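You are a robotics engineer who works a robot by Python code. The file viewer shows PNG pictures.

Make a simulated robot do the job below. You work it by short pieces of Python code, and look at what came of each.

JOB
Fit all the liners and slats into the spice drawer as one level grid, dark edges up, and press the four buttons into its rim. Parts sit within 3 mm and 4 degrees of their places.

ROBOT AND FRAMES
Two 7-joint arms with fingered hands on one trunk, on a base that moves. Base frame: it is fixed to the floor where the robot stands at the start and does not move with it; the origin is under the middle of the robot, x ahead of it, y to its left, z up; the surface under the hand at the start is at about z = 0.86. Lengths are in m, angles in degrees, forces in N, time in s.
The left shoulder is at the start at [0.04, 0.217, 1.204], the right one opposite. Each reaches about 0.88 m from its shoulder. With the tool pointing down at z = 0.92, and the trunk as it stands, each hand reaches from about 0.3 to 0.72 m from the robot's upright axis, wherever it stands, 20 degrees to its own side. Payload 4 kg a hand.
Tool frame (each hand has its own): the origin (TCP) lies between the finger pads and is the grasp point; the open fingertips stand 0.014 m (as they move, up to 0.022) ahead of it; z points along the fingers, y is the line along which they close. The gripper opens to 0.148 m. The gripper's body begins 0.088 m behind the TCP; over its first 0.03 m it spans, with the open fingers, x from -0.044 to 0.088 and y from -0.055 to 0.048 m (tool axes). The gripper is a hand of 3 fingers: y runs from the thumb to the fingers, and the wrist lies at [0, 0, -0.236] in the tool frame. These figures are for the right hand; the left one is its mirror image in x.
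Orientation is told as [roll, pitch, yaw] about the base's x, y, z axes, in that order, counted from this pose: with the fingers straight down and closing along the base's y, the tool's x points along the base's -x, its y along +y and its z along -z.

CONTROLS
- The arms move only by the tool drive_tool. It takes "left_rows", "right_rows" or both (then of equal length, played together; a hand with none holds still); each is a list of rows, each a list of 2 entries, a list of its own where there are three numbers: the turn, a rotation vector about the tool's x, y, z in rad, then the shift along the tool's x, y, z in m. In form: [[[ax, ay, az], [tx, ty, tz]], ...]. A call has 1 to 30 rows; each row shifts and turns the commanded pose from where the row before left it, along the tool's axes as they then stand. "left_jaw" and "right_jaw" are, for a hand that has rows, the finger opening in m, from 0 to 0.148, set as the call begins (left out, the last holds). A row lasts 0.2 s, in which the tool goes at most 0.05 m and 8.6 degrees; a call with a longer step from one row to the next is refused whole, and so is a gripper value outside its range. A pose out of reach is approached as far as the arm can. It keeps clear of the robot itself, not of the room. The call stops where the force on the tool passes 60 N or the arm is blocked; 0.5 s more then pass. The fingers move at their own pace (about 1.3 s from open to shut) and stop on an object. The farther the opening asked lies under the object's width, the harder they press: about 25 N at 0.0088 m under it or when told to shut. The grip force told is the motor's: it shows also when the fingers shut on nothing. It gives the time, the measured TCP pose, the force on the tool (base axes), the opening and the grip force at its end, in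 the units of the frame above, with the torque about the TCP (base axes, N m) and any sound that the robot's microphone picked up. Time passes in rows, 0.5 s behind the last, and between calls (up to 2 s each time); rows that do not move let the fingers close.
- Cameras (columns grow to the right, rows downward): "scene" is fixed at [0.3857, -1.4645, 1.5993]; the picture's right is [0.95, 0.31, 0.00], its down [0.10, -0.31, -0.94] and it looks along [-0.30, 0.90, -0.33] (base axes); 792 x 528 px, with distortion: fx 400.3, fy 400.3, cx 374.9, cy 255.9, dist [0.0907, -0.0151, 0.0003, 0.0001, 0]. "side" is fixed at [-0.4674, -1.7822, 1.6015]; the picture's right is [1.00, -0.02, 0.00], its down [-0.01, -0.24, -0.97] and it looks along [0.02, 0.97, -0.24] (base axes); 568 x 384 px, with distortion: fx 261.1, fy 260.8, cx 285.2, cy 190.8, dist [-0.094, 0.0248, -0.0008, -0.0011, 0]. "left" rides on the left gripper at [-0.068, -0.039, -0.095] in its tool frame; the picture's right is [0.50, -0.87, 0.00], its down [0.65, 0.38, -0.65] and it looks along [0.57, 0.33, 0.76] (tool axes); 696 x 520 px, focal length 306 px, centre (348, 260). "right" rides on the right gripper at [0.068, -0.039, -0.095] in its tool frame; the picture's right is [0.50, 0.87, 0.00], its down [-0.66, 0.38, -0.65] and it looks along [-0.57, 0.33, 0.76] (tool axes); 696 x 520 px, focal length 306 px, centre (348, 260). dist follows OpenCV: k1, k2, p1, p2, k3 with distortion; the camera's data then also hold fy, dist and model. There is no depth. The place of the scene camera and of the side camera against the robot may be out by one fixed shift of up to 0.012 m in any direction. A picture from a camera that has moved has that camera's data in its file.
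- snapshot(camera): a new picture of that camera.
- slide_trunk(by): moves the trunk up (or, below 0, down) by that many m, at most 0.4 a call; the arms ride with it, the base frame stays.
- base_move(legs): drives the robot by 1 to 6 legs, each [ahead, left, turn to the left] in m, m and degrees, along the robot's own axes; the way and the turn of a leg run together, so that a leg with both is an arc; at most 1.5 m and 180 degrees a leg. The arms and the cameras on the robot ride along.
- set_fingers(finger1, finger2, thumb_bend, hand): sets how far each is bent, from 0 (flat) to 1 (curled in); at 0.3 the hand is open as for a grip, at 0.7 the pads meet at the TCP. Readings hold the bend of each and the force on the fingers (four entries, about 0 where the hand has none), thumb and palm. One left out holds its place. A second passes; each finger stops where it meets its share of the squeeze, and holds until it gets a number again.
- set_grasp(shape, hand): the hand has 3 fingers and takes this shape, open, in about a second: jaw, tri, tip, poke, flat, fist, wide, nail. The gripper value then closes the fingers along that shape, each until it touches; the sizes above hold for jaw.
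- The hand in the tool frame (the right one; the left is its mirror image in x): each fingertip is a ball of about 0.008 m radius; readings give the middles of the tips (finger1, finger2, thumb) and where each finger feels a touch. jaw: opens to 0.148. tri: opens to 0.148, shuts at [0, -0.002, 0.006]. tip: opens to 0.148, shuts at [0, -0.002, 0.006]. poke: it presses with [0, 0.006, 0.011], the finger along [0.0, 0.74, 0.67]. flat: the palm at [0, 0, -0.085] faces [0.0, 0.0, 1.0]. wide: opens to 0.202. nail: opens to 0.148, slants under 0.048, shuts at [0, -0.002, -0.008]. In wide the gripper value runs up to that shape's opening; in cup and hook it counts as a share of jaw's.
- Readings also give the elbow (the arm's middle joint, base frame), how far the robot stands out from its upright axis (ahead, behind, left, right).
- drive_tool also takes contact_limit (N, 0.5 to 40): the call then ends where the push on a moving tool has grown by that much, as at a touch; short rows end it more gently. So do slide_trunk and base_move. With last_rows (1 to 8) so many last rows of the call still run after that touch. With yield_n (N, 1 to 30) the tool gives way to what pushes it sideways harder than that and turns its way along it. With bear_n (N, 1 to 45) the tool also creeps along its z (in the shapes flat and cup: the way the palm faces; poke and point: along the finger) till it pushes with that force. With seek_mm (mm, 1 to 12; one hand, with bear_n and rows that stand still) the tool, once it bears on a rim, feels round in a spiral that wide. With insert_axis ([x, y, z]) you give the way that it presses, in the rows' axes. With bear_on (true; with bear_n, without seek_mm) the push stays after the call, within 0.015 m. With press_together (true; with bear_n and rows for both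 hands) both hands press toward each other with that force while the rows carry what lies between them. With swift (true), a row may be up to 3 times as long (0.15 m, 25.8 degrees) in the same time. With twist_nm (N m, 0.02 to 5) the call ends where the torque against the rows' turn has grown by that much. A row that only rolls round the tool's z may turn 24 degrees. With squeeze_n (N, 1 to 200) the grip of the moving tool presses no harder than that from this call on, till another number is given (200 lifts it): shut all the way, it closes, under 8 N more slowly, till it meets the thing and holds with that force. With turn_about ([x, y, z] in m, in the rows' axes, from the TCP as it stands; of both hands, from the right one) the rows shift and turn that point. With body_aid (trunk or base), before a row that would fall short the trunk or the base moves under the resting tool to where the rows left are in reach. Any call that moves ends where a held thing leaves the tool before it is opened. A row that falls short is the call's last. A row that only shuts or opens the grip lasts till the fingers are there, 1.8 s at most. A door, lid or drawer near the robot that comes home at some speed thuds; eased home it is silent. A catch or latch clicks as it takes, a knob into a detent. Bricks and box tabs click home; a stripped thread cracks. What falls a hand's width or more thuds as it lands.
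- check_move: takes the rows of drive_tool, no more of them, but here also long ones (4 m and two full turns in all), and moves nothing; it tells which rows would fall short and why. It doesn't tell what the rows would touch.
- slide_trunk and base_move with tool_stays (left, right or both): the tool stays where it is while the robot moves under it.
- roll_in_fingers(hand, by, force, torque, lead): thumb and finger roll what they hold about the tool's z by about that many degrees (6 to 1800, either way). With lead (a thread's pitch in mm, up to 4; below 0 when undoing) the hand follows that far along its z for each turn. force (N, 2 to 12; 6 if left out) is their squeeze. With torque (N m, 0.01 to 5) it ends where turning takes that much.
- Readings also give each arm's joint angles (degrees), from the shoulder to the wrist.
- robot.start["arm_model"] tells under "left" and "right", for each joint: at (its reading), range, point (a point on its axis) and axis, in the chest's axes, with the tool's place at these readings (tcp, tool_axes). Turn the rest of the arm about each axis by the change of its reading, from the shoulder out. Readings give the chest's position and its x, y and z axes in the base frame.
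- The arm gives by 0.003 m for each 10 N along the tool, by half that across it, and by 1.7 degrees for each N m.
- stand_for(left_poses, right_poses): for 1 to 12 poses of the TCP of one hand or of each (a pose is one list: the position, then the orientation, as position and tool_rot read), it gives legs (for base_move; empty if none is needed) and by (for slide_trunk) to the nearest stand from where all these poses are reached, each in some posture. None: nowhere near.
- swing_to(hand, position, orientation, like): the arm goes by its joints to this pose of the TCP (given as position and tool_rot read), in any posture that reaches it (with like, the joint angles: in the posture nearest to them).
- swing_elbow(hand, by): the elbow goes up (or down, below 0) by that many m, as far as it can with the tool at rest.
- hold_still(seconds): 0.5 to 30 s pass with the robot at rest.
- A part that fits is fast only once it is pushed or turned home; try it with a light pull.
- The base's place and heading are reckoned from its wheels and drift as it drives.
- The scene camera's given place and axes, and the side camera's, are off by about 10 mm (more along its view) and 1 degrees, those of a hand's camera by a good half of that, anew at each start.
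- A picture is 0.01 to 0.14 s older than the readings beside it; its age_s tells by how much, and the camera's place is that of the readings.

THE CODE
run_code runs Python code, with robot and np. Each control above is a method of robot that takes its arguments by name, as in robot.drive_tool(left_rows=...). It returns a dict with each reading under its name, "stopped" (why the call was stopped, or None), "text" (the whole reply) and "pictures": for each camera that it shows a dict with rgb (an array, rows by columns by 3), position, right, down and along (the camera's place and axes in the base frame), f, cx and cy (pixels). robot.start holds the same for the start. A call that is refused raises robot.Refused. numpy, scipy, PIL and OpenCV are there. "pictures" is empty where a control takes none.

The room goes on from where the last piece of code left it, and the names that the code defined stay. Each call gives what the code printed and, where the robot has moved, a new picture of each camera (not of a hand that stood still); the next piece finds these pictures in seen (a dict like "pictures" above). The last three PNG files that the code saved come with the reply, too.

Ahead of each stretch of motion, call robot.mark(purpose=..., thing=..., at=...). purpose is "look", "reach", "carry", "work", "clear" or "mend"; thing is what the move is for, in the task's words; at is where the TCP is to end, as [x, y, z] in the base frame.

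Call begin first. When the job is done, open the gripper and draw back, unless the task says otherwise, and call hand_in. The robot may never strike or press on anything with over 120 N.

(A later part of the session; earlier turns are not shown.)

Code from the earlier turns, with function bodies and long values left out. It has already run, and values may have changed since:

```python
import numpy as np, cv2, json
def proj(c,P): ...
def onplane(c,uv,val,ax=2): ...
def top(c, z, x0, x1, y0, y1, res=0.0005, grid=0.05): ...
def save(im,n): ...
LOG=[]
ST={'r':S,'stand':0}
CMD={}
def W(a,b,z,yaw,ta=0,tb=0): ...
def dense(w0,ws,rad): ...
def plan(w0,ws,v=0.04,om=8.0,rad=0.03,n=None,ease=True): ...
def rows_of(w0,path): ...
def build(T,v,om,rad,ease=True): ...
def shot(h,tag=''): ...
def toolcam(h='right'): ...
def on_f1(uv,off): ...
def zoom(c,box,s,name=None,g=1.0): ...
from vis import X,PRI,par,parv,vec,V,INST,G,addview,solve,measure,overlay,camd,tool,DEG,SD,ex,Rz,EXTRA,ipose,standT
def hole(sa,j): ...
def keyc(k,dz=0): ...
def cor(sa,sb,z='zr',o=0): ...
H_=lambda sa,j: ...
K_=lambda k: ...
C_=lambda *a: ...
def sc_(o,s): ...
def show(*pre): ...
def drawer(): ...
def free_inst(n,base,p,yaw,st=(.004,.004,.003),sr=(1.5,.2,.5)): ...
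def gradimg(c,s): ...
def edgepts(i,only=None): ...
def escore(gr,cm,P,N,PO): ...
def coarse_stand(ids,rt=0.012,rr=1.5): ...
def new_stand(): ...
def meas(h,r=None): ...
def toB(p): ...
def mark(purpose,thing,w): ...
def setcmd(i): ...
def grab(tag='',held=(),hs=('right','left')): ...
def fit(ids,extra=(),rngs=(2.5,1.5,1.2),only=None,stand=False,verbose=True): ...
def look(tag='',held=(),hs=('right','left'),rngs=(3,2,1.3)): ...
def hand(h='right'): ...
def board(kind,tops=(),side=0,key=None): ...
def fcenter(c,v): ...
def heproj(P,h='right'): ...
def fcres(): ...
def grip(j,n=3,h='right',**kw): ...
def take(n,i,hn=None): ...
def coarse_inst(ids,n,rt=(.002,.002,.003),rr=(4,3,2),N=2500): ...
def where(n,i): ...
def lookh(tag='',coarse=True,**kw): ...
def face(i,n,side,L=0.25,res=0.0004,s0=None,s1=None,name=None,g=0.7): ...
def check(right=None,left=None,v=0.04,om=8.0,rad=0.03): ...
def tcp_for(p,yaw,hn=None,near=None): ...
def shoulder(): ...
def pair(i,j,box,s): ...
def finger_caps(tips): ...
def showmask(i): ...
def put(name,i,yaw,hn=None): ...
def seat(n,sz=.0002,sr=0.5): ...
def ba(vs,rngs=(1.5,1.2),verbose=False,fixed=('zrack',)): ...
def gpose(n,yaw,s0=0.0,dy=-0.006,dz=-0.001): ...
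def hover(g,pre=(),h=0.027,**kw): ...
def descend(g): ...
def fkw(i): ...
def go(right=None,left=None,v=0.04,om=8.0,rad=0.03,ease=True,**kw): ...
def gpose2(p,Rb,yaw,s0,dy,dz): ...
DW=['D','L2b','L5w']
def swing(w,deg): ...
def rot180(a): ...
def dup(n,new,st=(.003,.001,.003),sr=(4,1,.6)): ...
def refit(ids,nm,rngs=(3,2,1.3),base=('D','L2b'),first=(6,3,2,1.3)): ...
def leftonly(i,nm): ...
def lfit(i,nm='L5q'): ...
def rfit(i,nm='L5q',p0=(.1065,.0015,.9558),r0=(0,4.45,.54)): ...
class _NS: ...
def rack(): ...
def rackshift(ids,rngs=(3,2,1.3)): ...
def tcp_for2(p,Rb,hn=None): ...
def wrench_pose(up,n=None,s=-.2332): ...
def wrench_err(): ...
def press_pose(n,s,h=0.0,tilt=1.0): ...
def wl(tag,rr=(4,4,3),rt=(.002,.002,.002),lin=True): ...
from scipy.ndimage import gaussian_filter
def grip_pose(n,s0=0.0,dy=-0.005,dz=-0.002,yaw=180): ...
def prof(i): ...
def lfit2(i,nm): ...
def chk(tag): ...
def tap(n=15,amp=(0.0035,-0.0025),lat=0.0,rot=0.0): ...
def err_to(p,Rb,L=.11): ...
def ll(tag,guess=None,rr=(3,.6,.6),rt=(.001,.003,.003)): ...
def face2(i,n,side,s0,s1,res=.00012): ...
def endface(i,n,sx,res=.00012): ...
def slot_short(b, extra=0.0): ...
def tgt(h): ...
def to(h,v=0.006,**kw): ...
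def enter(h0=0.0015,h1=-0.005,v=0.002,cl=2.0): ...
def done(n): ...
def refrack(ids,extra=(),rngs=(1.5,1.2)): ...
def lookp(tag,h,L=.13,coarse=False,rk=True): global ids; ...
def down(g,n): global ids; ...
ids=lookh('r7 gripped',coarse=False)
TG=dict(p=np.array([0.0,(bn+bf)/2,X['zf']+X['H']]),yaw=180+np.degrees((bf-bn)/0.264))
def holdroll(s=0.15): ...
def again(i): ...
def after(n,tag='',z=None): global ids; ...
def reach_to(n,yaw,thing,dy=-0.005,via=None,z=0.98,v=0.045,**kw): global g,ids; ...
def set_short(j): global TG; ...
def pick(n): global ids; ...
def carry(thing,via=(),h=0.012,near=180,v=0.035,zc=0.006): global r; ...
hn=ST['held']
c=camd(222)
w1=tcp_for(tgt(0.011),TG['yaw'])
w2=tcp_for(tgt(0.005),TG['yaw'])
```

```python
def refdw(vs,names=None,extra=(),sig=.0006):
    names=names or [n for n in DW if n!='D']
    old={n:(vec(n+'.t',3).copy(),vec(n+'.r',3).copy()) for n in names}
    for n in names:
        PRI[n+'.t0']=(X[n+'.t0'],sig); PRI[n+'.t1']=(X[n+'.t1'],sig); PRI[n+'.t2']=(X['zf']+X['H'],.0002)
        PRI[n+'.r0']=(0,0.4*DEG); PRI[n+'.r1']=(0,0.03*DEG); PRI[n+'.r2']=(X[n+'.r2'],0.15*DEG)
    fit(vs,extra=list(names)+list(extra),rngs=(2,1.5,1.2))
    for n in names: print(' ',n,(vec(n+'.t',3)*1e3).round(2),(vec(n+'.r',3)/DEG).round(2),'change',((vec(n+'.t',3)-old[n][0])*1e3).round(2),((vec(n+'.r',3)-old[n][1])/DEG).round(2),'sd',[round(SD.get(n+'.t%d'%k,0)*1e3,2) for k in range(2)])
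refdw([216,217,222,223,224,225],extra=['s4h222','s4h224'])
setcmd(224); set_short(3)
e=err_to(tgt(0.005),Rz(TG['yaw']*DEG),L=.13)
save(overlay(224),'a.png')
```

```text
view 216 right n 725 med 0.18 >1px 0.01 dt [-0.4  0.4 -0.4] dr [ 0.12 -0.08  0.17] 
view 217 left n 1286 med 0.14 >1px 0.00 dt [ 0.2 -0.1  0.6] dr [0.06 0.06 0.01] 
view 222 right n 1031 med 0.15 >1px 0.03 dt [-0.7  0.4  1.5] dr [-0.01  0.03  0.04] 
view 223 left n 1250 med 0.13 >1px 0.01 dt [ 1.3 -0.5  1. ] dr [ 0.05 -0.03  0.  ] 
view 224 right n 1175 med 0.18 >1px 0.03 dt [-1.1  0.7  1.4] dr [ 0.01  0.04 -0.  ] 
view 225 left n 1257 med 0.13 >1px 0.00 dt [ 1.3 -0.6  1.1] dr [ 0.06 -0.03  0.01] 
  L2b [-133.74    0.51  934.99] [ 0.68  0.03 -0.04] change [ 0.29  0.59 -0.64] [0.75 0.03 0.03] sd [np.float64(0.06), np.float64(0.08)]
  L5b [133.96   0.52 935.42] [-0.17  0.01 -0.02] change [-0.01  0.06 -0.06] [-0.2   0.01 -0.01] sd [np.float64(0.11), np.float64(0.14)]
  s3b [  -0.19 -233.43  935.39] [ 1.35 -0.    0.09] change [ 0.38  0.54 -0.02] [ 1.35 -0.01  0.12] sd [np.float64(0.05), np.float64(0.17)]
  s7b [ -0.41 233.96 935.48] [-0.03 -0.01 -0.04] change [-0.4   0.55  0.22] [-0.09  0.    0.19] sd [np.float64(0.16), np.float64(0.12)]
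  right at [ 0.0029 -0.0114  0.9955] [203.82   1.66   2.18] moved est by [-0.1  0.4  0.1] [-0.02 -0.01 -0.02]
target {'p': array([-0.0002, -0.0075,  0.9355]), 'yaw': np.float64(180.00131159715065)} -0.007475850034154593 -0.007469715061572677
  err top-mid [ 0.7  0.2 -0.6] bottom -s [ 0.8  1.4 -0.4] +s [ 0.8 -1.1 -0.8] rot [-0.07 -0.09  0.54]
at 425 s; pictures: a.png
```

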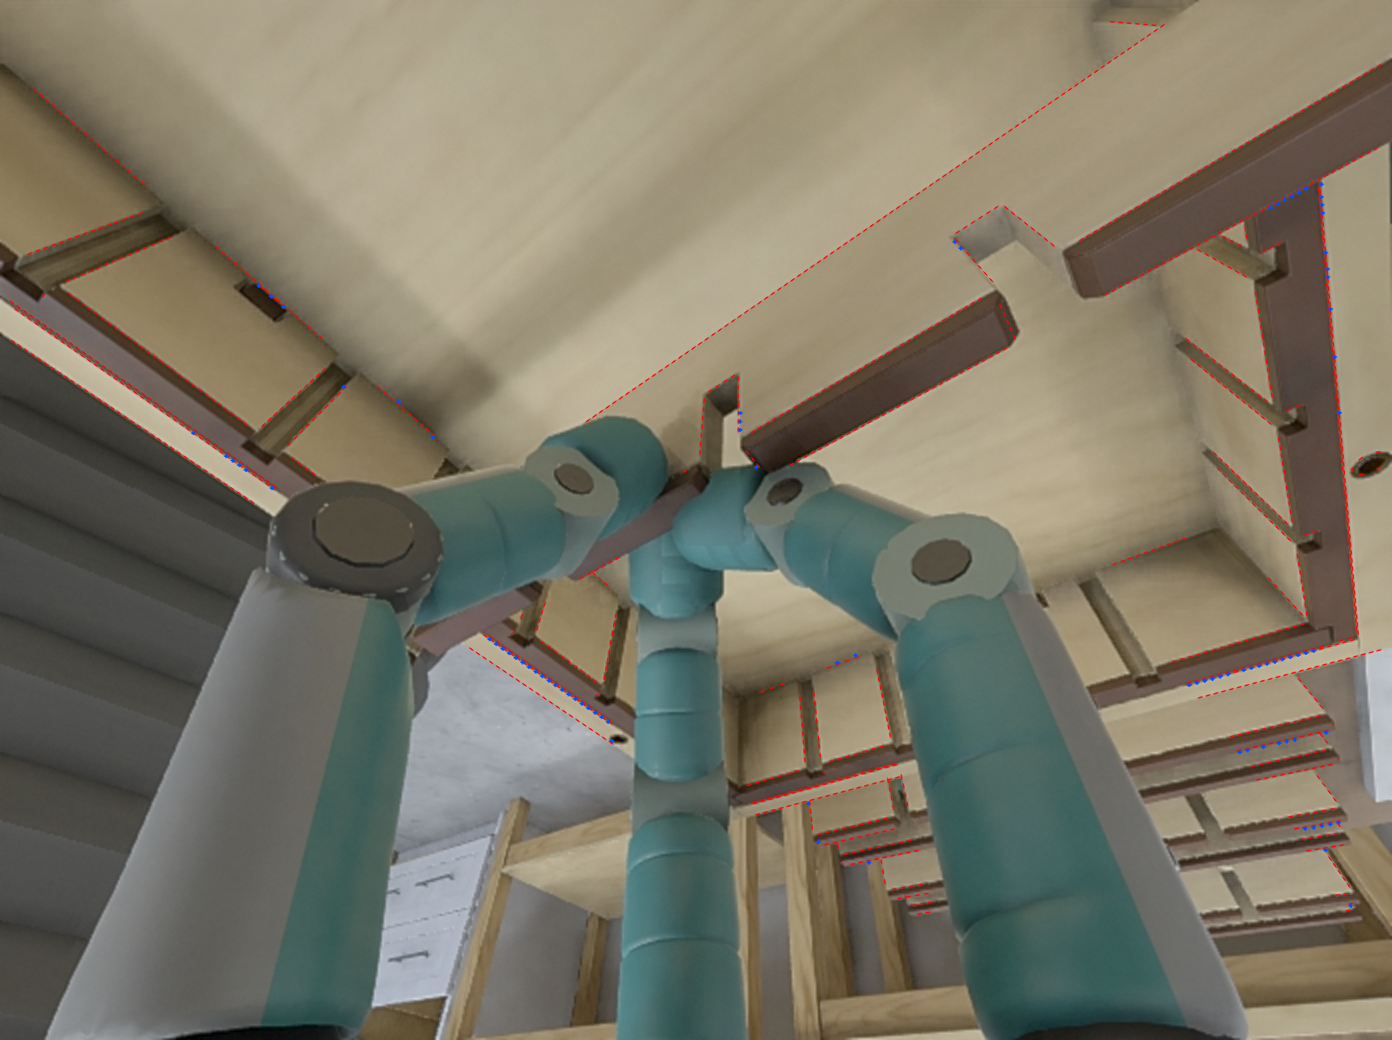

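```python
r=to(0.002,v=0.002)
e=lookp('s4 2mm',0.002)
```

```text
t=426.9 right cmd [ 0.0021 -0.0116  0.993 ] [203.28   1.76   2.25] err [-1.  -0.  -0.8 -0.  -0.1 -0.1] F [ 0.2 -0.7 -0.8] T [ 0.03  0.01 -0.01] w 0.011 g 24.8 q [  93   33  -89  112 -120  109  -57]
   ['stops so far: 1, the hardest at 65 N']
view 226 right n 927 med 0.24 >1px 0.04 dt [ 0.2 -0.8 -0.2] dr [-0.02 -0.03  0.11] 
view 227 left n 1161 med 0.12 >1px 0.00 dt [ 1.3 -0.6  1.1] dr [ 0.05 -0.03  0.  ] 
  right at [ 0.0022 -0.0118  0.9928] [203.31   1.63   2.23] moved est by [ 0.1 -0.2 -0.2] [ 0.04 -0.13 -0.02]
  left at [-0.1711  0.3622  1.1297] [146.01   0.16  -0.1 ] moved est by [ 0.   0.1 -0.2] [ 0.   -0.02 -0.01]
view 226 right n 1194 med 0.19 >1px 0.02 dt [ 0.2 -0.8 -0.1] dr [-0.02 -0.02  0.11] 
view 227 left n 1252 med 0.13 >1px 0.00 dt [ 1.2 -0.5  1.2] dr [ 0.06 -0.02  0.  ] 
  right at [ 0.0022 -0.0118  0.9928] [203.31   1.63   2.23] moved est by [ 0. -0.  0.] [-0. -0.  0.]
s4h226.t0=-0.65(0.05)  s4h226.t1=-4.43(0.07)  s4h226.t2=-4.86(0.10)  s4h226.r0=1.62(0.07)  s4h226.r1=2.17(0.08)  s4h226.r2=-22.97(0.06)
  s4h226 top-mid [  0.1  -8.2 997.9] yaw -179.58 up tilt(a,b) -0.10 -0.20 bottom ends [-131.8   -8.9  937.7] [132.2  -7.  938.1]
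  pts {'right': 284, 'left': 93}
view 226 right n 1206 med 0.19 >1px 0.04 dt [ 0.2 -0.8 -0.1] dr [-0.02 -0.03  0.1 ] 
view 227 left n 1253 med 0.13 >1px 0.00 dt [ 1.2 -0.5  1.2] dr [ 0.06 -0.02  0.  ] 
  right at [ 0.0022 -0.0118  0.9928] [203.31   1.63   2.23] moved est by [ 0. -0.  0.] [-0.01  0.   -0.  ]
  err top-mid [ 0.3 -0.7 -0.1] bottom -s [0.4 0.4 0.1] +s [ 0.4 -1.4 -0.3] rot [ 0.22 -0.09  0.41]
at 427 s; pictures: scene, side
```

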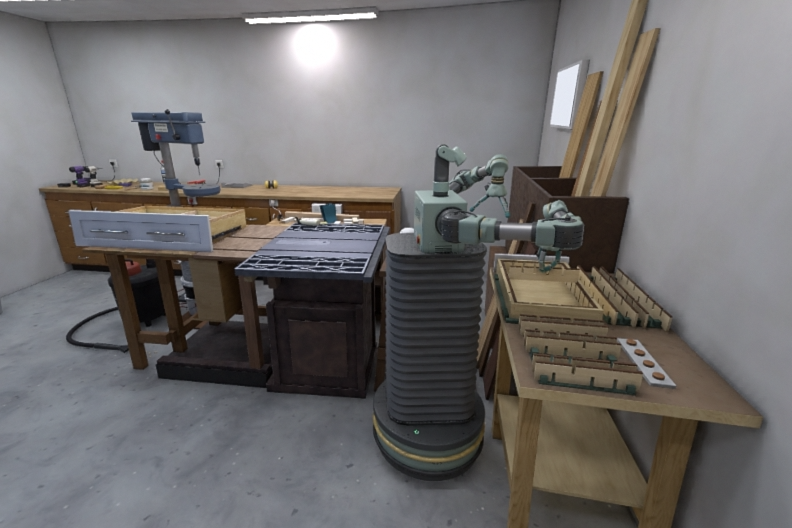

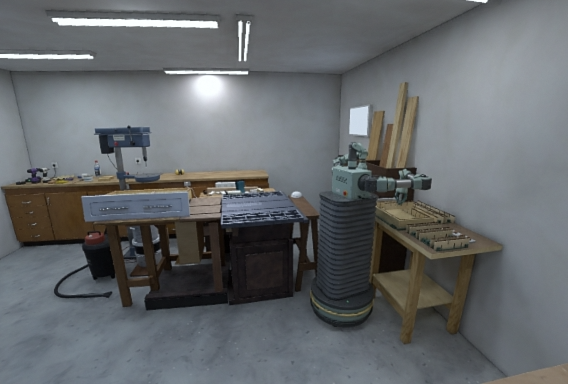

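```python
hn=ST['held']; X[hn+'.r2']+=0.15*DEG; X[hn+'.t1']+=0.0002; X[hn+'.r0']-=0.1*DEG
r=enter(h0=0.0015,h1=-0.004,v=0.002)
hand()
e=lookp('s4 -4mm',-0.004)
```

```text
t=428.5 right cmd [ 0.0018 -0.011   0.9869] [202.74   1.34   2.28] err [ 0.5 -0.7 -0.5 -0.1  0.2 -0.1] F [ 0.2 -0.4  0. ] T [ 0.03 -0.01 -0.02] w 0.0109 g 24.8 q [  93   33  -89  112 -120  109  -57]
   ['stops so far: 1, the hardest at 65 N']
  tips [[0.1, 6.4, -0.3], [-8.2, 3.3, 5.5], [1.1, -13.3, 3.7]] ff [0.0, 33.9, 0.1, 0.0, 23.8, 0.0] w 0.0109 g 24.8 [('right_touch', [None, [-0.0052, 0.0017, 0.0044], [-0.0024, -0.0071, 0.0035]])]
view 228 right n 877 med 0.24 >1px 0.05 dt [1.2 0.7 0.5] dr [-0.17  0.03  0.01] 
view 229 left n 1165 med 0.13 >1px 0.01 dt [ 1.3 -0.5  1.1] dr [ 0.05 -0.03  0.  ] 
  right at [ 0.0016 -0.0107  0.9869] [202.83   1.57   2.27] moved est by [-0.3  0.3 -0. ] [ 0.08  0.23 -0.01]
  left at [-0.1711  0.3622  1.1297] [146.01   0.16  -0.11] moved est by [-0. -0. -0.] [-0.  0. -0.]
view 228 right n 1156 med 0.20 >1px 0.02 dt [1.2 0.6 0.6] dr [-0.16  0.01  0.  ] 
view 229 left n 1254 med 0.13 >1px 0.00 dt [ 1.3 -0.5  1.1] dr [ 0.06 -0.03  0.  ] 
  right at [ 0.0016 -0.0107  0.987 ] [202.81   1.57   2.25] moved est by [ 0.  -0.   0.1] [-0.01  0.   -0.02]
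s4h228.t0=-0.63(0.05)  s4h228.t1=-4.15(0.07)  s4h228.t2=-4.78(0.10)  s4h228.r0=1.75(0.07)  s4h228.r1=2.29(0.08)  s4h228.r2=-22.81(0.06)
  s4h228 top-mid [ -0.4  -7.3 992. ] yaw -179.91 up tilt(a,b) -0.21 -0.02 bottom ends [-132.2   -7.4  931.5] [131.8  -7.  932.5]
  pts {'right': 283, 'left': 95}
view 228 right n 1175 med 0.20 >1px 0.06 dt [1.2 0.6 0.6] dr [-0.16  0.01 -0.  ] 
view 229 left n 1260 med 0.13 >1px 0.01 dt [ 1.3 -0.5  1.1] dr [ 0.06 -0.03  0.  ] 
  right at [ 0.0016 -0.0107  0.987 ] [202.81   1.58   2.25] moved est by [ 0. -0.  0.] [-0.  0. -0.]
  err top-mid [-0.2  0.2  0.1] bottom -s [0.  0.4 0.5] +s [ 0.   0.  -0.4] rot [ 0.03 -0.2   0.08]
at 429 s; pictures: scene, right, side
```

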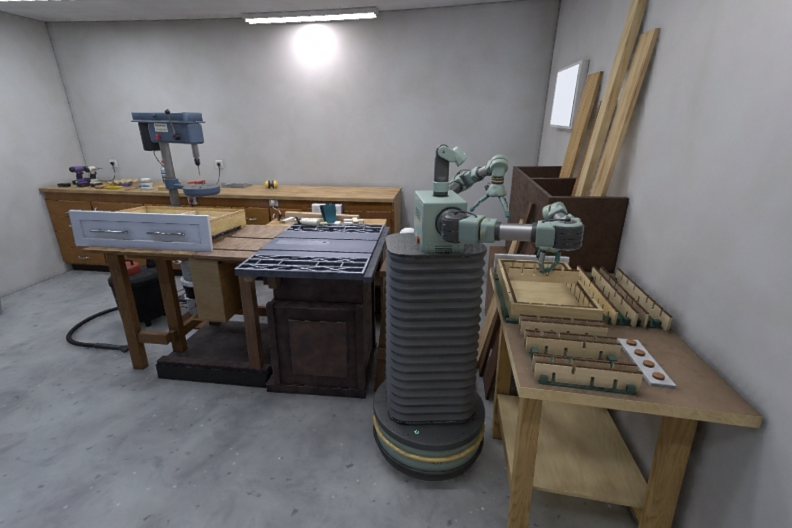

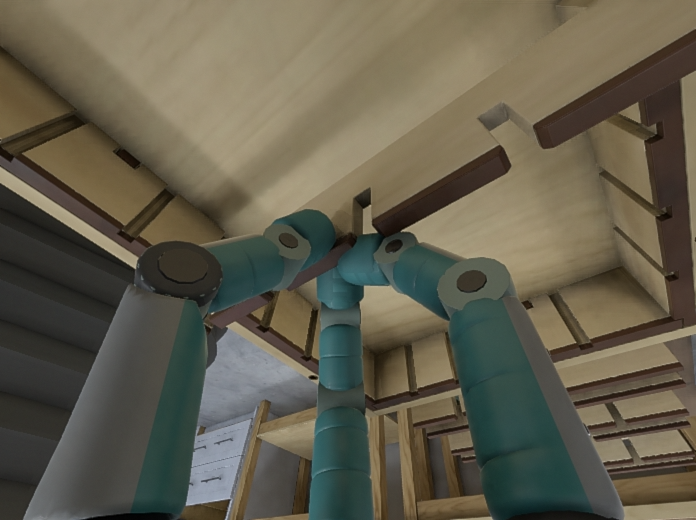

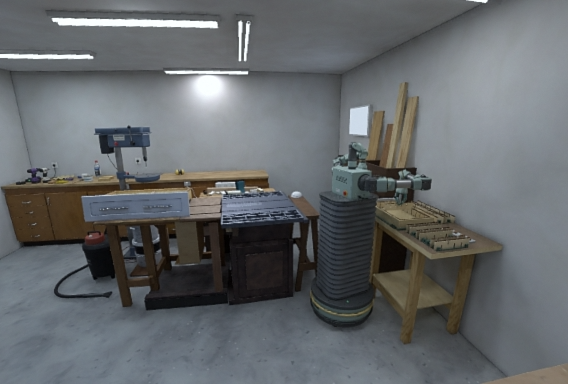

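```python
r=to(-0.059,v=0.006,contact_limit=3)
e=lookp('s4 down',-0.059,coarse=True)
```

```text
t=431.6 right cmd [ 0.0018 -0.0109  0.932 ] [202.73   1.55   2.45] err [-1.2  1.1  0.6 -0.1 -0.  -0.1] F [ 0.1 -2.1  0.2] T [-0.03  0.    0.  ] w 0.0105 g 25.0 q [  85   33  -90  111 -126  105  -55]
   ['stops so far: 1, the hardest at 65 N']
view 230 right n 562 med 0.26 >1px 0.08 dt [0.5 0.5 0.6] dr [-0.    0.08  0.09] 
view 231 left n 1148 med 0.12 >1px 0.01 dt [ 1.1 -0.6  1. ] dr [ 0.05 -0.03  0.01] 
  right at [ 0.0014 -0.0102  0.933 ] [202.67   1.48   2.32] moved est by [-0.3  0.7  1. ] [-0.06 -0.06 -0.13]
  left at [-0.1713  0.3617  1.1294] [146.02   0.19  -0.07] moved est by [-0.2 -0.5 -0.3] [0.01 0.03 0.03]
  coarse s4h230 [-0.2  0.2  0.5] [0.56 0.26 0.06] score 0.72
view 230 right n 822 med 0.20 >1px 0.01 dt [0.4 0.5 0.7] dr [-0.02  0.05  0.1 ] 
view 231 left n 1234 med 0.12 >1px 0.01 dt [ 1.1 -0.6  1.1] dr [ 0.06 -0.02  0.01] 
  right at [ 0.0014 -0.0102  0.9331] [202.68   1.47   2.29] moved est by [-0.   0.   0.1] [ 0.   -0.02 -0.03]
s4h230.t0=-0.61(0.06)  s4h230.t1=-3.84(0.08)  s4h230.t2=-4.91(0.12)  s4h230.r0=2.16(0.08)  s4h230.r1=2.65(0.10)  s4h230.r2=-22.76(0.07)
  s4h230 top-mid [ -0.5  -7.  938.2] yaw -179.99 up tilt(a,b) -0.59 0.41 bottom ends [-131.8   -7.5  876.8] [132.2  -7.4 879.5]
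  pts {'right': 282, 'left': 92}
view 230 right n 835 med 0.19 >1px 0.03 dt [0.4 0.5 0.8] dr [-0.01  0.04  0.09] 
view 231 left n 1239 med 0.13 >1px 0.01 dt [ 1.1 -0.6  1.1] dr [ 0.06 -0.02  0.01] 
  right at [ 0.0014 -0.0102  0.9331] [202.67   1.48   2.28] moved est by [ 0. -0.  0.] [-0.    0.01 -0.01]
  err top-mid [-0.3  0.4  1.2] bottom -s [0.4 0.  2.6] +s [ 0.4 -0.  -0.1] rot [-0.4  -0.61  0.01]
at 432 s; pictures: scene, right, side
```

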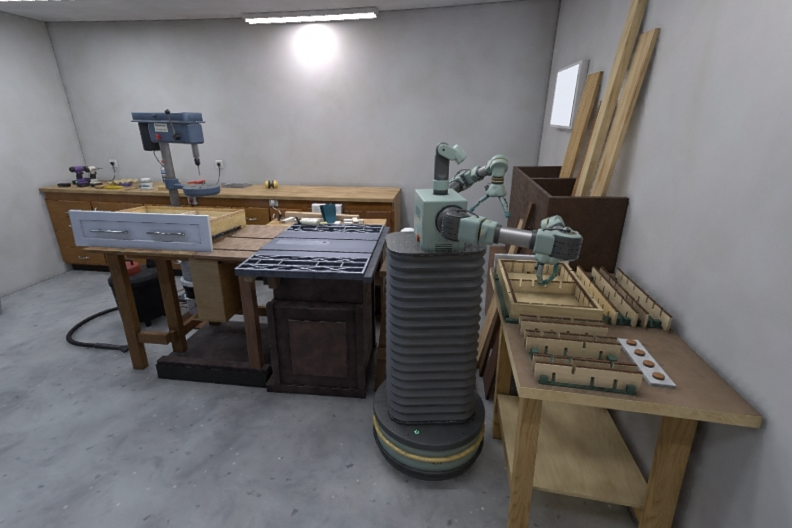

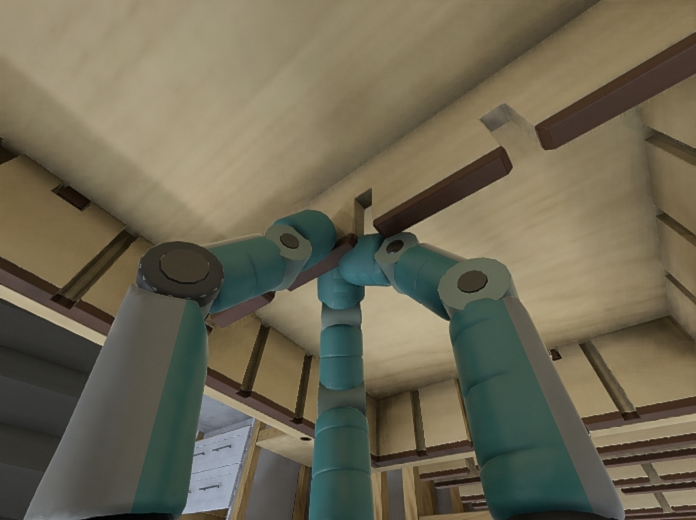

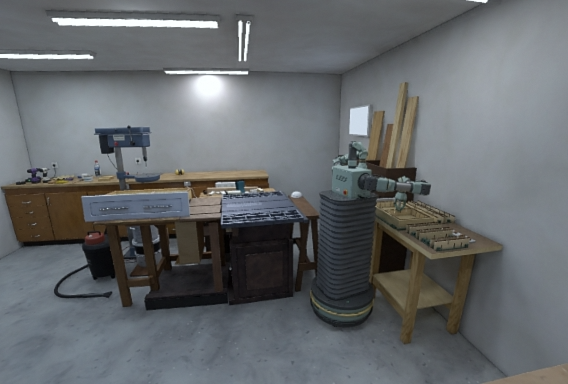

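```python
put('s4b',ids[0],180)
c=CMD['right'].copy(); w=W(0.0005,-0.012,c[2]+0.002,183,0.5,0.5); w2=W(0.0005,-0.012,c[2]+0.03,180)
mark('clear','short slat',w2[:3])
r=go(right=[w,w2],v=0.015,om=7,rad=0.003,right_jaw=0.022,still=1)
hand(); print([l for l in r['text'].split('\n') if 'sound' in l or 'heard' in l])
after('s4b')
save(overlay(ids[0]),'a.png'); save(overlay(ids[1],(200,180,560,460),4),'b.png')
```

```text
t=433.5 right cmd [ 0.0005 -0.012   0.9631] [180.   0.   0.] err [-0.1 -0.4 -1.5 -0.1  0.1  0.2] F [ 0.5  0.1 -0.4] T [-0.01 -0.02  0.  ] w 0.0218 g 0.1 q [  87   32  -87  113 -129  112  -33]
   ['stops so far: 1, the hardest at 65 N']
  tips [[15.1, 9.1, 6.9], [-16.0, 9.1, 6.3], [0.4, -19.2, 5.9]] ff [0.0, 0.1, 0.0, 0.1, 0.0, 0.0] w 0.0218 g 0.1 []
[]
view 232 right n 505 med 0.23 >1px 0.11 dt [-0.1  1.4 -0.2] dr [ 0.02 -0.07 -0.07] 
view 233 left n 1181 med 0.12 >1px 0.01 dt [ 1.2 -0.5  1.1] dr [ 0.05 -0.04 -0.  ] 
  right at [-0.0001 -0.0121  0.9626] [179.93   0.04   0.32] moved est by [-0.6 -0.1 -0.6] [-0.07  0.04  0.32]
  left at [-0.1711  0.3623  1.1296] [146.01   0.16  -0.1 ] moved est by [0.2 0.6 0.2] [-0.   -0.03 -0.03]
view 232 right n 651 med 0.21 >1px 0.03 dt [-0.1  1.4 -0.2] dr [ 0.01 -0.07 -0.06] 
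view 233 left n 1255 med 0.13 >1px 0.01 dt [ 1.2 -0.5  1.1] dr [ 0.05 -0.03 -0.  ] 
  s4b top-mid [ -0.9  -7.6 935.2] yaw -179.98 up tilt(a,b) -0.04 0.47 bottom ends [-132.9   -8.2  875.1] [131.1  -8.1 875.3]
  pts {'right': 152, 'left': 77}
at 434 s; pictures: scene, right, side, a.png, b.png
```

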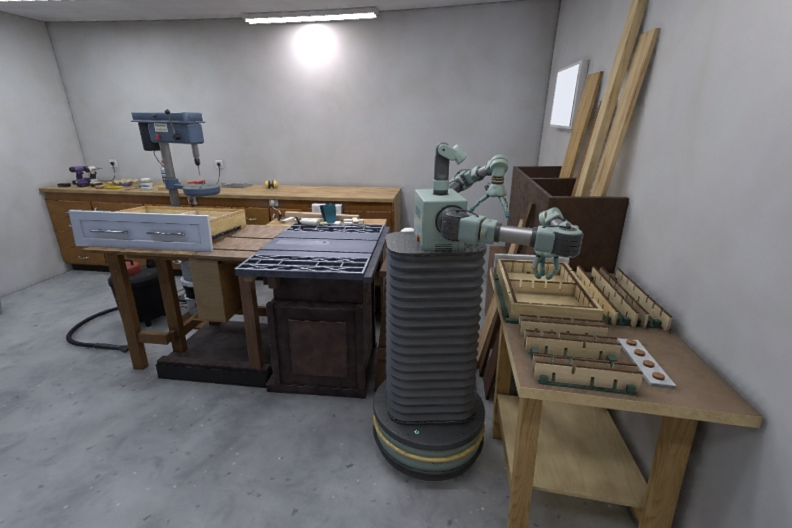

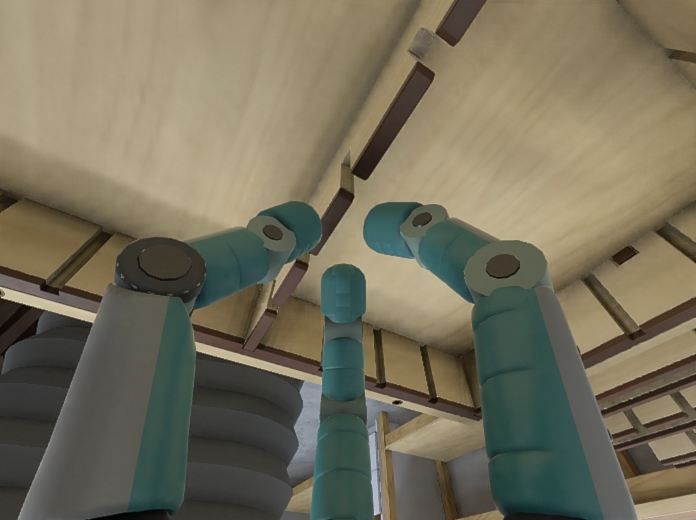

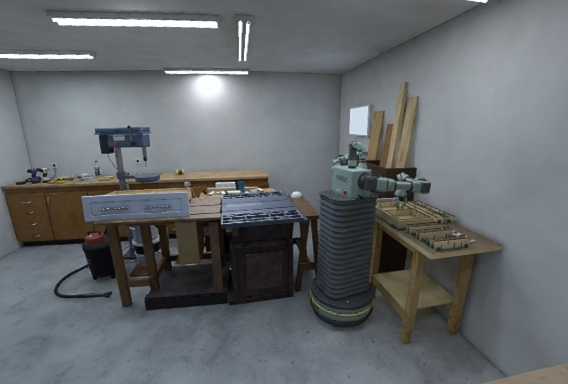

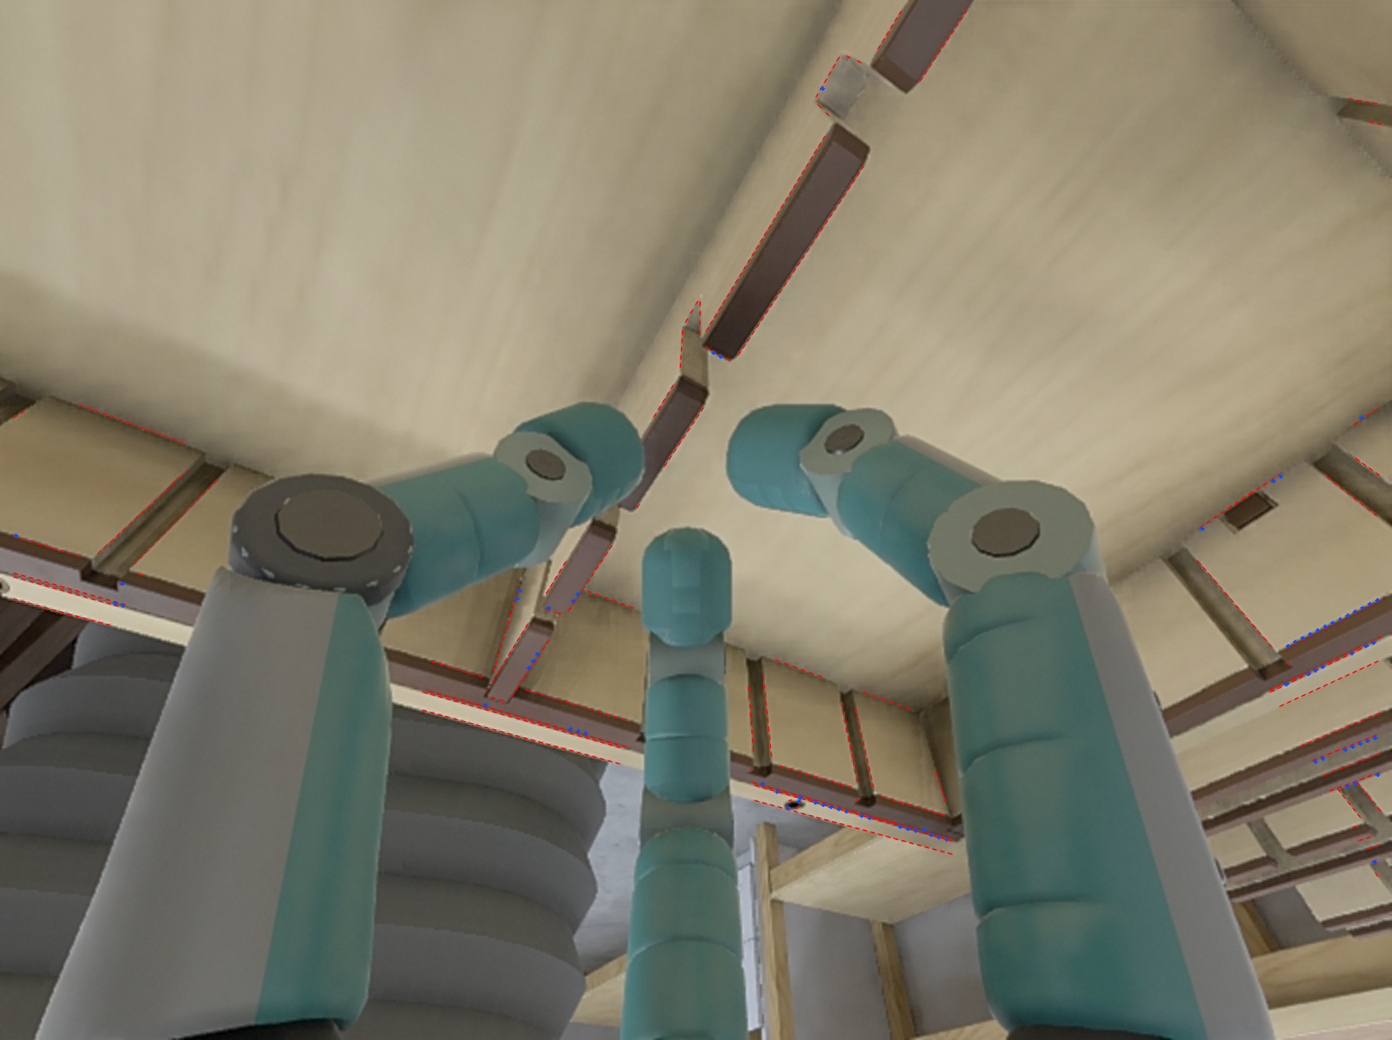

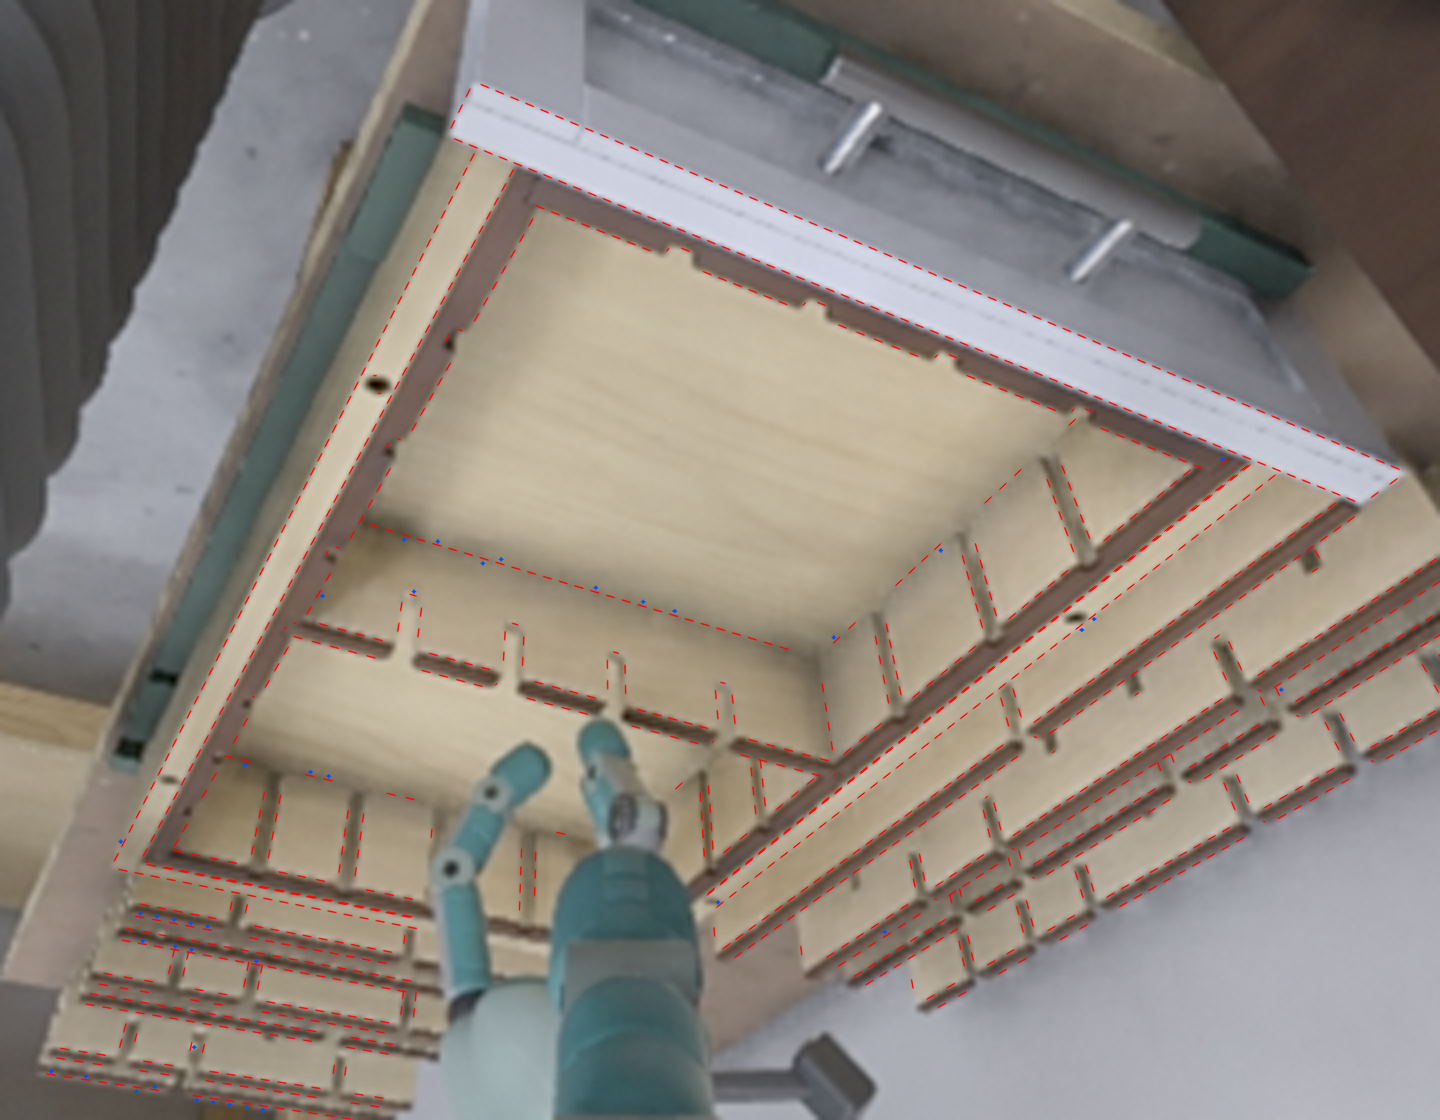

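```python
done('s4b')
c=camd(196)
for uv in [(0,726/2),(130/2,752/2),(390/2,806/2),(600/2,850/2)]: print('196',onplane(c,np.array(uv),0.86).round(4))
c=camd(195)
for uv in [(260+1165/6,290+800/6),(260+1300/6,290+800/6),(260+1420/6,290+640/6)]: print('195',onplane(c,np.array(uv),0.86).round(4))
c=camd(177)
for uv in [(990/2,846/2),(1062/2,750/2),(870/2,848/2)]: print('177',onplane(c,np.array(uv),0.86).round(4))
im=top(camd(196),0.86,0.1,0.6,-0.8,-0.1,res=0.0006,grid=0.05); save(im,'a.png')
sc=seen['scene']; save(zoom(sc,(470,100,792,528),3),'b.png')
save(zoom(seen['side'],(330,60,568,384),4),'c.png')
```

```text
view 232 right n 651 med 0.21 >1px 0.04 dt [-0.1  1.4 -0.3] dr [ 0.01 -0.06 -0.06] 
view 233 left n 1255 med 0.13 >1px 0.01 dt [ 1.2 -0.5  1.2] dr [ 0.05 -0.03 -0.  ] 
  s4b top-mid [ -0.9  -7.6 935.3] yaw -179.99 up tilt(a,b) -0.01 0.52 bottom ends [-132.9   -8.1  875.3] [131.1  -8.1 875.3]
196 [ 0.3963 -0.6066  0.86  ]
196 [ 0.3943 -0.5439  0.86  ]
196 [ 0.3925 -0.3943  0.86  ]
196 [ 0.3914 -0.2412  0.86  ]
195 [ 0.2676 -0.6522  0.86  ]
195 [ 0.3349 -0.6524  0.86  ]
195 [ 0.3386 -0.4773  0.86  ]
177 [ 0.3895 -0.6509  0.86  ]
177 [ 0.3844 -0.3654  0.86  ]
177 [ 0.2114 -0.6572  0.86  ]
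at 434 s; pictures: a.png, b.png, c.png
```

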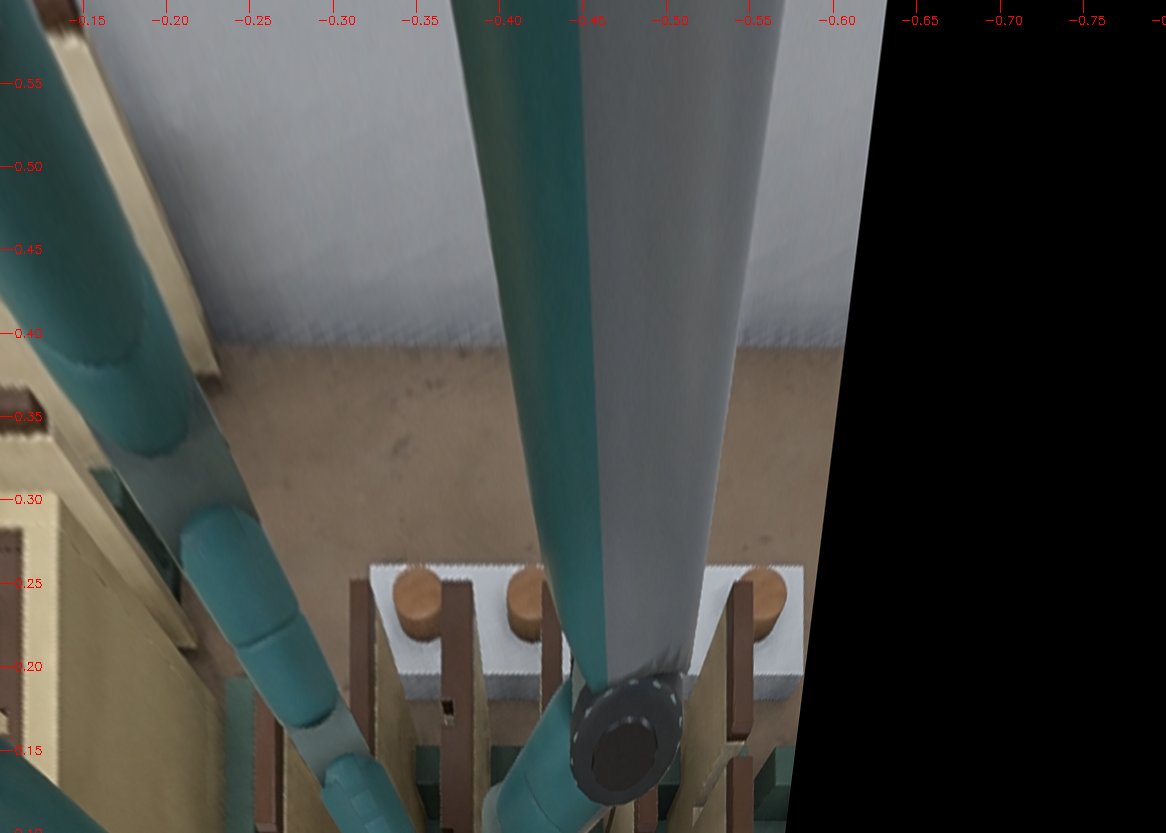

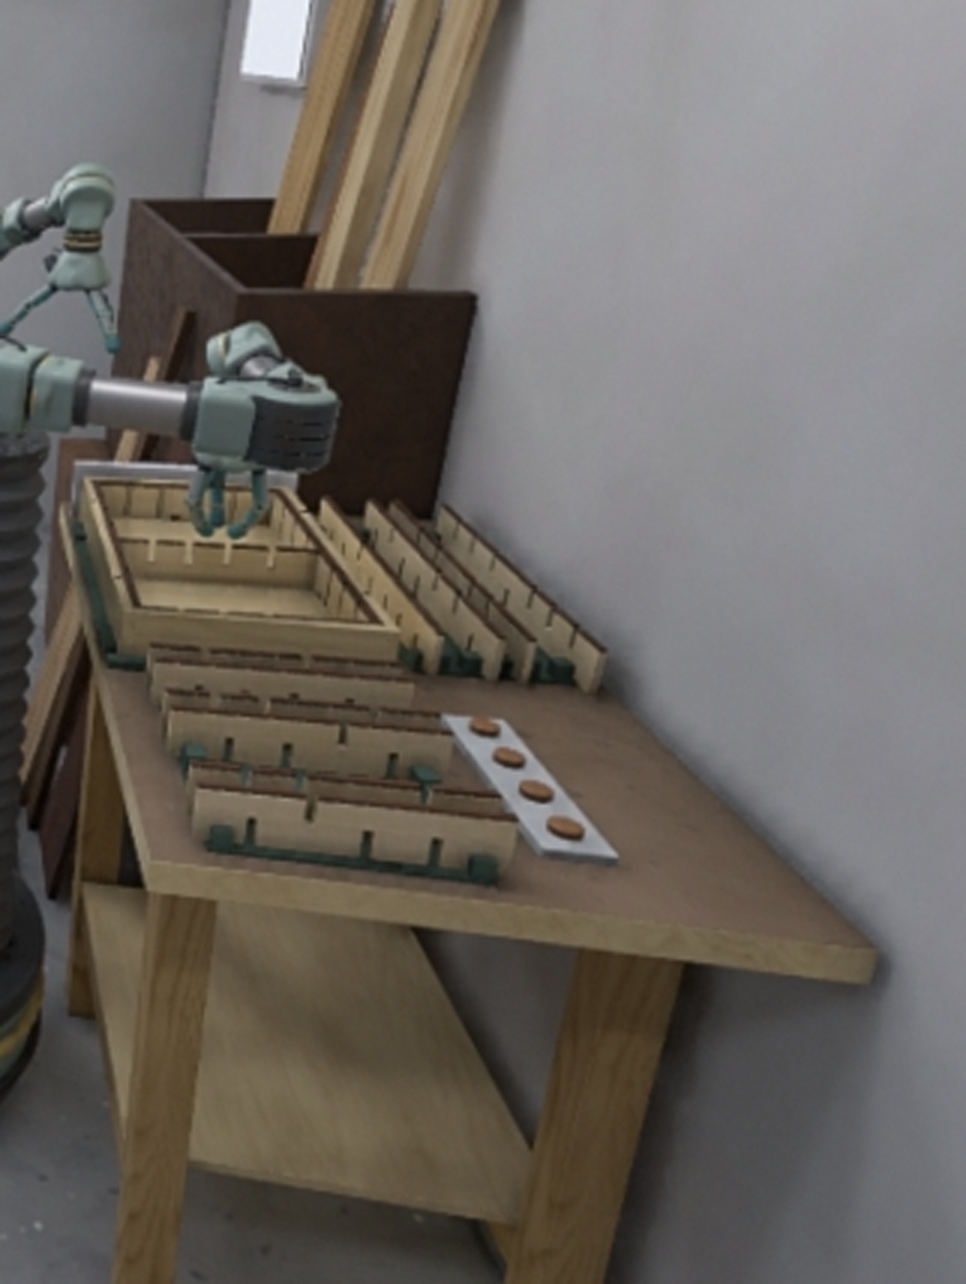

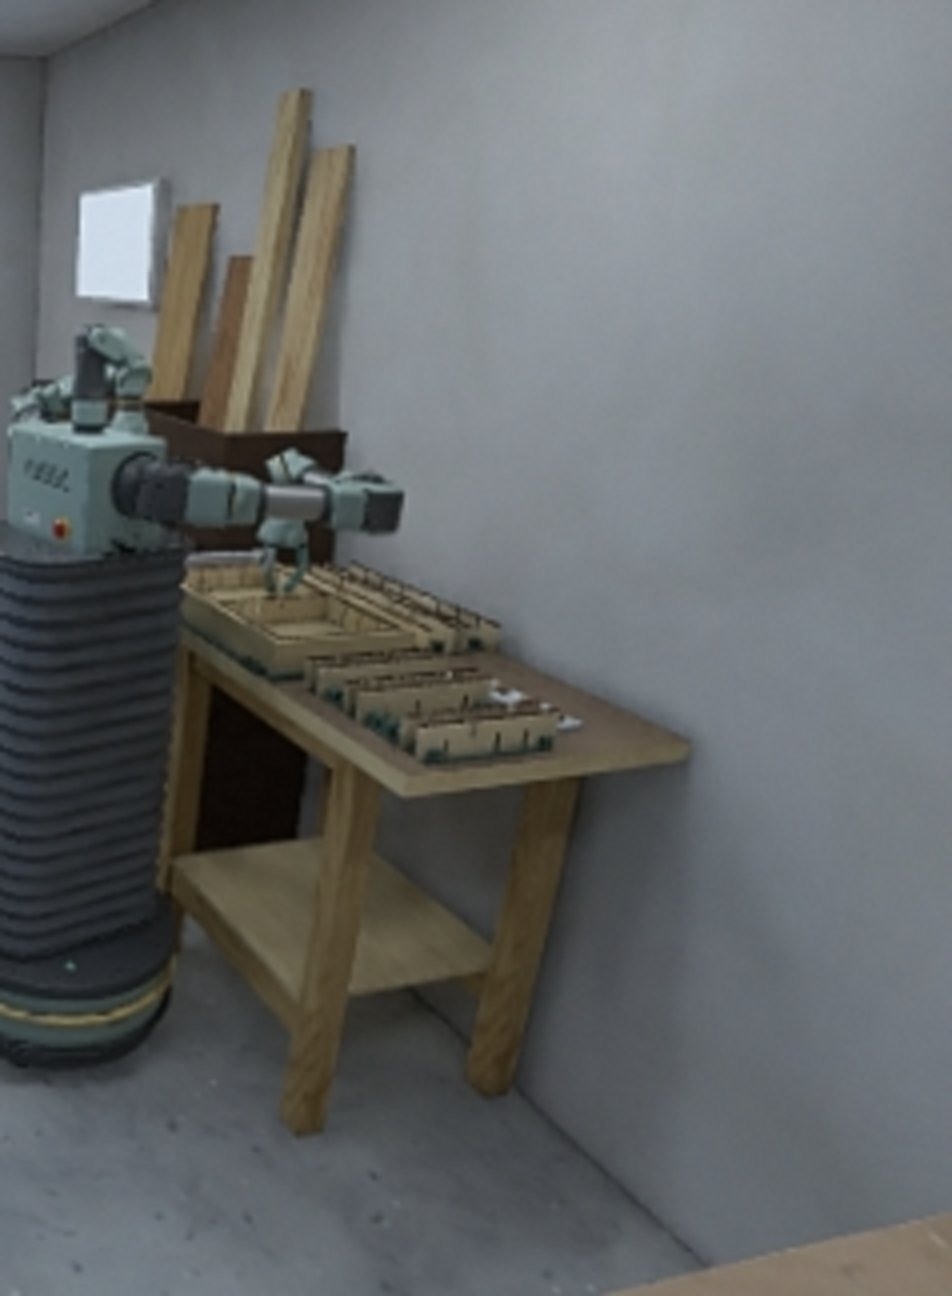

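```python
rows=[]
for i in sorted(V):
    try: c=camd(i)
    except Exception: continue
    rows.append((i,V[i]['hand'],c['position'].round(2).tolist(),np.round(c['along'],2).tolist()))
last={}
for i,h,p,al in rows:
    k=(h,tuple(np.round(np.array(p)/0.05)),tuple(np.round(np.array(al)*3)))
    if al[0]>-0.1 and k not in last: last[k]=i; print(i,h,p,al)
```

```text
0 right [-0.28, -0.36, 1.29] [0.61, 0.24, -0.76]
2 right [-0.16, -0.15, 1.29] [0.57, 0.32, -0.76]
4 right [-0.0, -0.2, 1.19] [0.17, 0.63, -0.76]
5 left [-0.06, 0.33, 1.22] [0.01, -0.66, -0.75]
28 right [0.18, 0.07, 1.12] [0.32, -0.57, -0.76]
31 left [-0.05, 0.32, 1.22] [0.0, -0.66, -0.75]
32 right [0.29, 0.07, 1.05] [0.32, -0.57, -0.76]
34 right [0.29, 0.07, 1.02] [0.33, -0.57, -0.76]
38 right [0.07, 0.07, 1.11] [0.32, -0.57, -0.76]
42 right [0.08, 0.07, 1.08] [0.32, -0.55, -0.77]
44 right [0.07, 0.07, 1.05] [0.32, -0.55, -0.77]
46 right [0.08, 0.07, 1.05] [0.32, -0.55, -0.77]
48 right [0.08, -0.13, 1.08] [0.34, -0.56, -0.76]
50 right [0.08, -0.13, 1.04] [0.33, -0.56, -0.76]
52 right [0.07, 0.08, 1.06] [0.33, -0.63, -0.7]
60 right [0.07, -0.13, 1.09] [0.33, -0.56, -0.76]
62 right [0.08, -0.12, 1.06] [0.33, -0.56, -0.76]
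66 right [0.07, -0.12, 1.05] [0.32, -0.58, -0.74]
68 right [0.07, 0.26, 1.06] [0.33, -0.57, -0.76]
70 right [0.07, 0.26, 1.02] [0.33, -0.56, -0.76]
90 right [0.07, -0.12, 1.09] [0.37, -0.56, -0.74]
94 right [0.05, -0.12, 1.01] [0.55, -0.57, -0.61]
168 right [0.04, -0.12, 1.02] [0.27, -0.59, -0.76]
172 right [-0.03, 0.07, 1.06] [0.32, -0.57, -0.76]
174 right [0.03, 0.07, 0.97] [0.33, -0.57, -0.76]
196 right [-0.07, -0.42, 1.05] [0.57, 0.33, -0.76]
197 left [-0.21, 0.42, 1.22] [0.29, -0.59, -0.75]
198 right [-0.07, -0.42, 1.02] [0.57, 0.33, -0.76]
at 434 s; pictures: none, as the robot has not moved
```

```python
def wallim(i,aw,b0=0.4,b1=-1.0,z1=1.2,z0=0.85,res=0.002):
    c=camd(i); uu,vv=np.meshgrid(np.arange(int((b0-b1)/res))*res,np.arange(int((z1-z0)/res))*res)
    P=np.stack([np.full_like(uu,aw),b0-uu,z1-vv],-1); dep=(P-c['position'])@c['along']; m=proj(c,P).astype(np.float32)
    ok=(dep>0.02)&(m[...,0]>1)&(m[...,0]<694)&(m[...,1]>1)&(m[...,1]<518)
    im=cv2.remap(c['rgb'],m[...,0],m[...,1],cv2.INTER_LINEAR).astype(np.float32)
    g_=im.mean(2); sat=(im.max(2)-im.min(2))/(g_+1)
    ok&=(sat<0.13)&(g_>70)
    ok=cv2.erode(ok.astype(np.uint8),np.ones((9,9),np.uint8)).astype(np.float32)
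    def bl(s): return gaussian_filter(np.log(g_+1)*ok,s)/(gaussian_filter(ok,s)+1e-6)
    return (bl(2)-bl(14))*ok,ok,im
ims=[]
for i in (28,32,38,177,197,196,172):
    h,ok,im=wallim(i,0.40); ims.append(np.hstack([np.clip(128+h*6000,0,255)[...,None].repeat(3,2)*ok[...,None],im]).astype(np.uint8))
save(np.vstack(ims),'a.png')
```

```text
at 434 s; pictures: a.png
```

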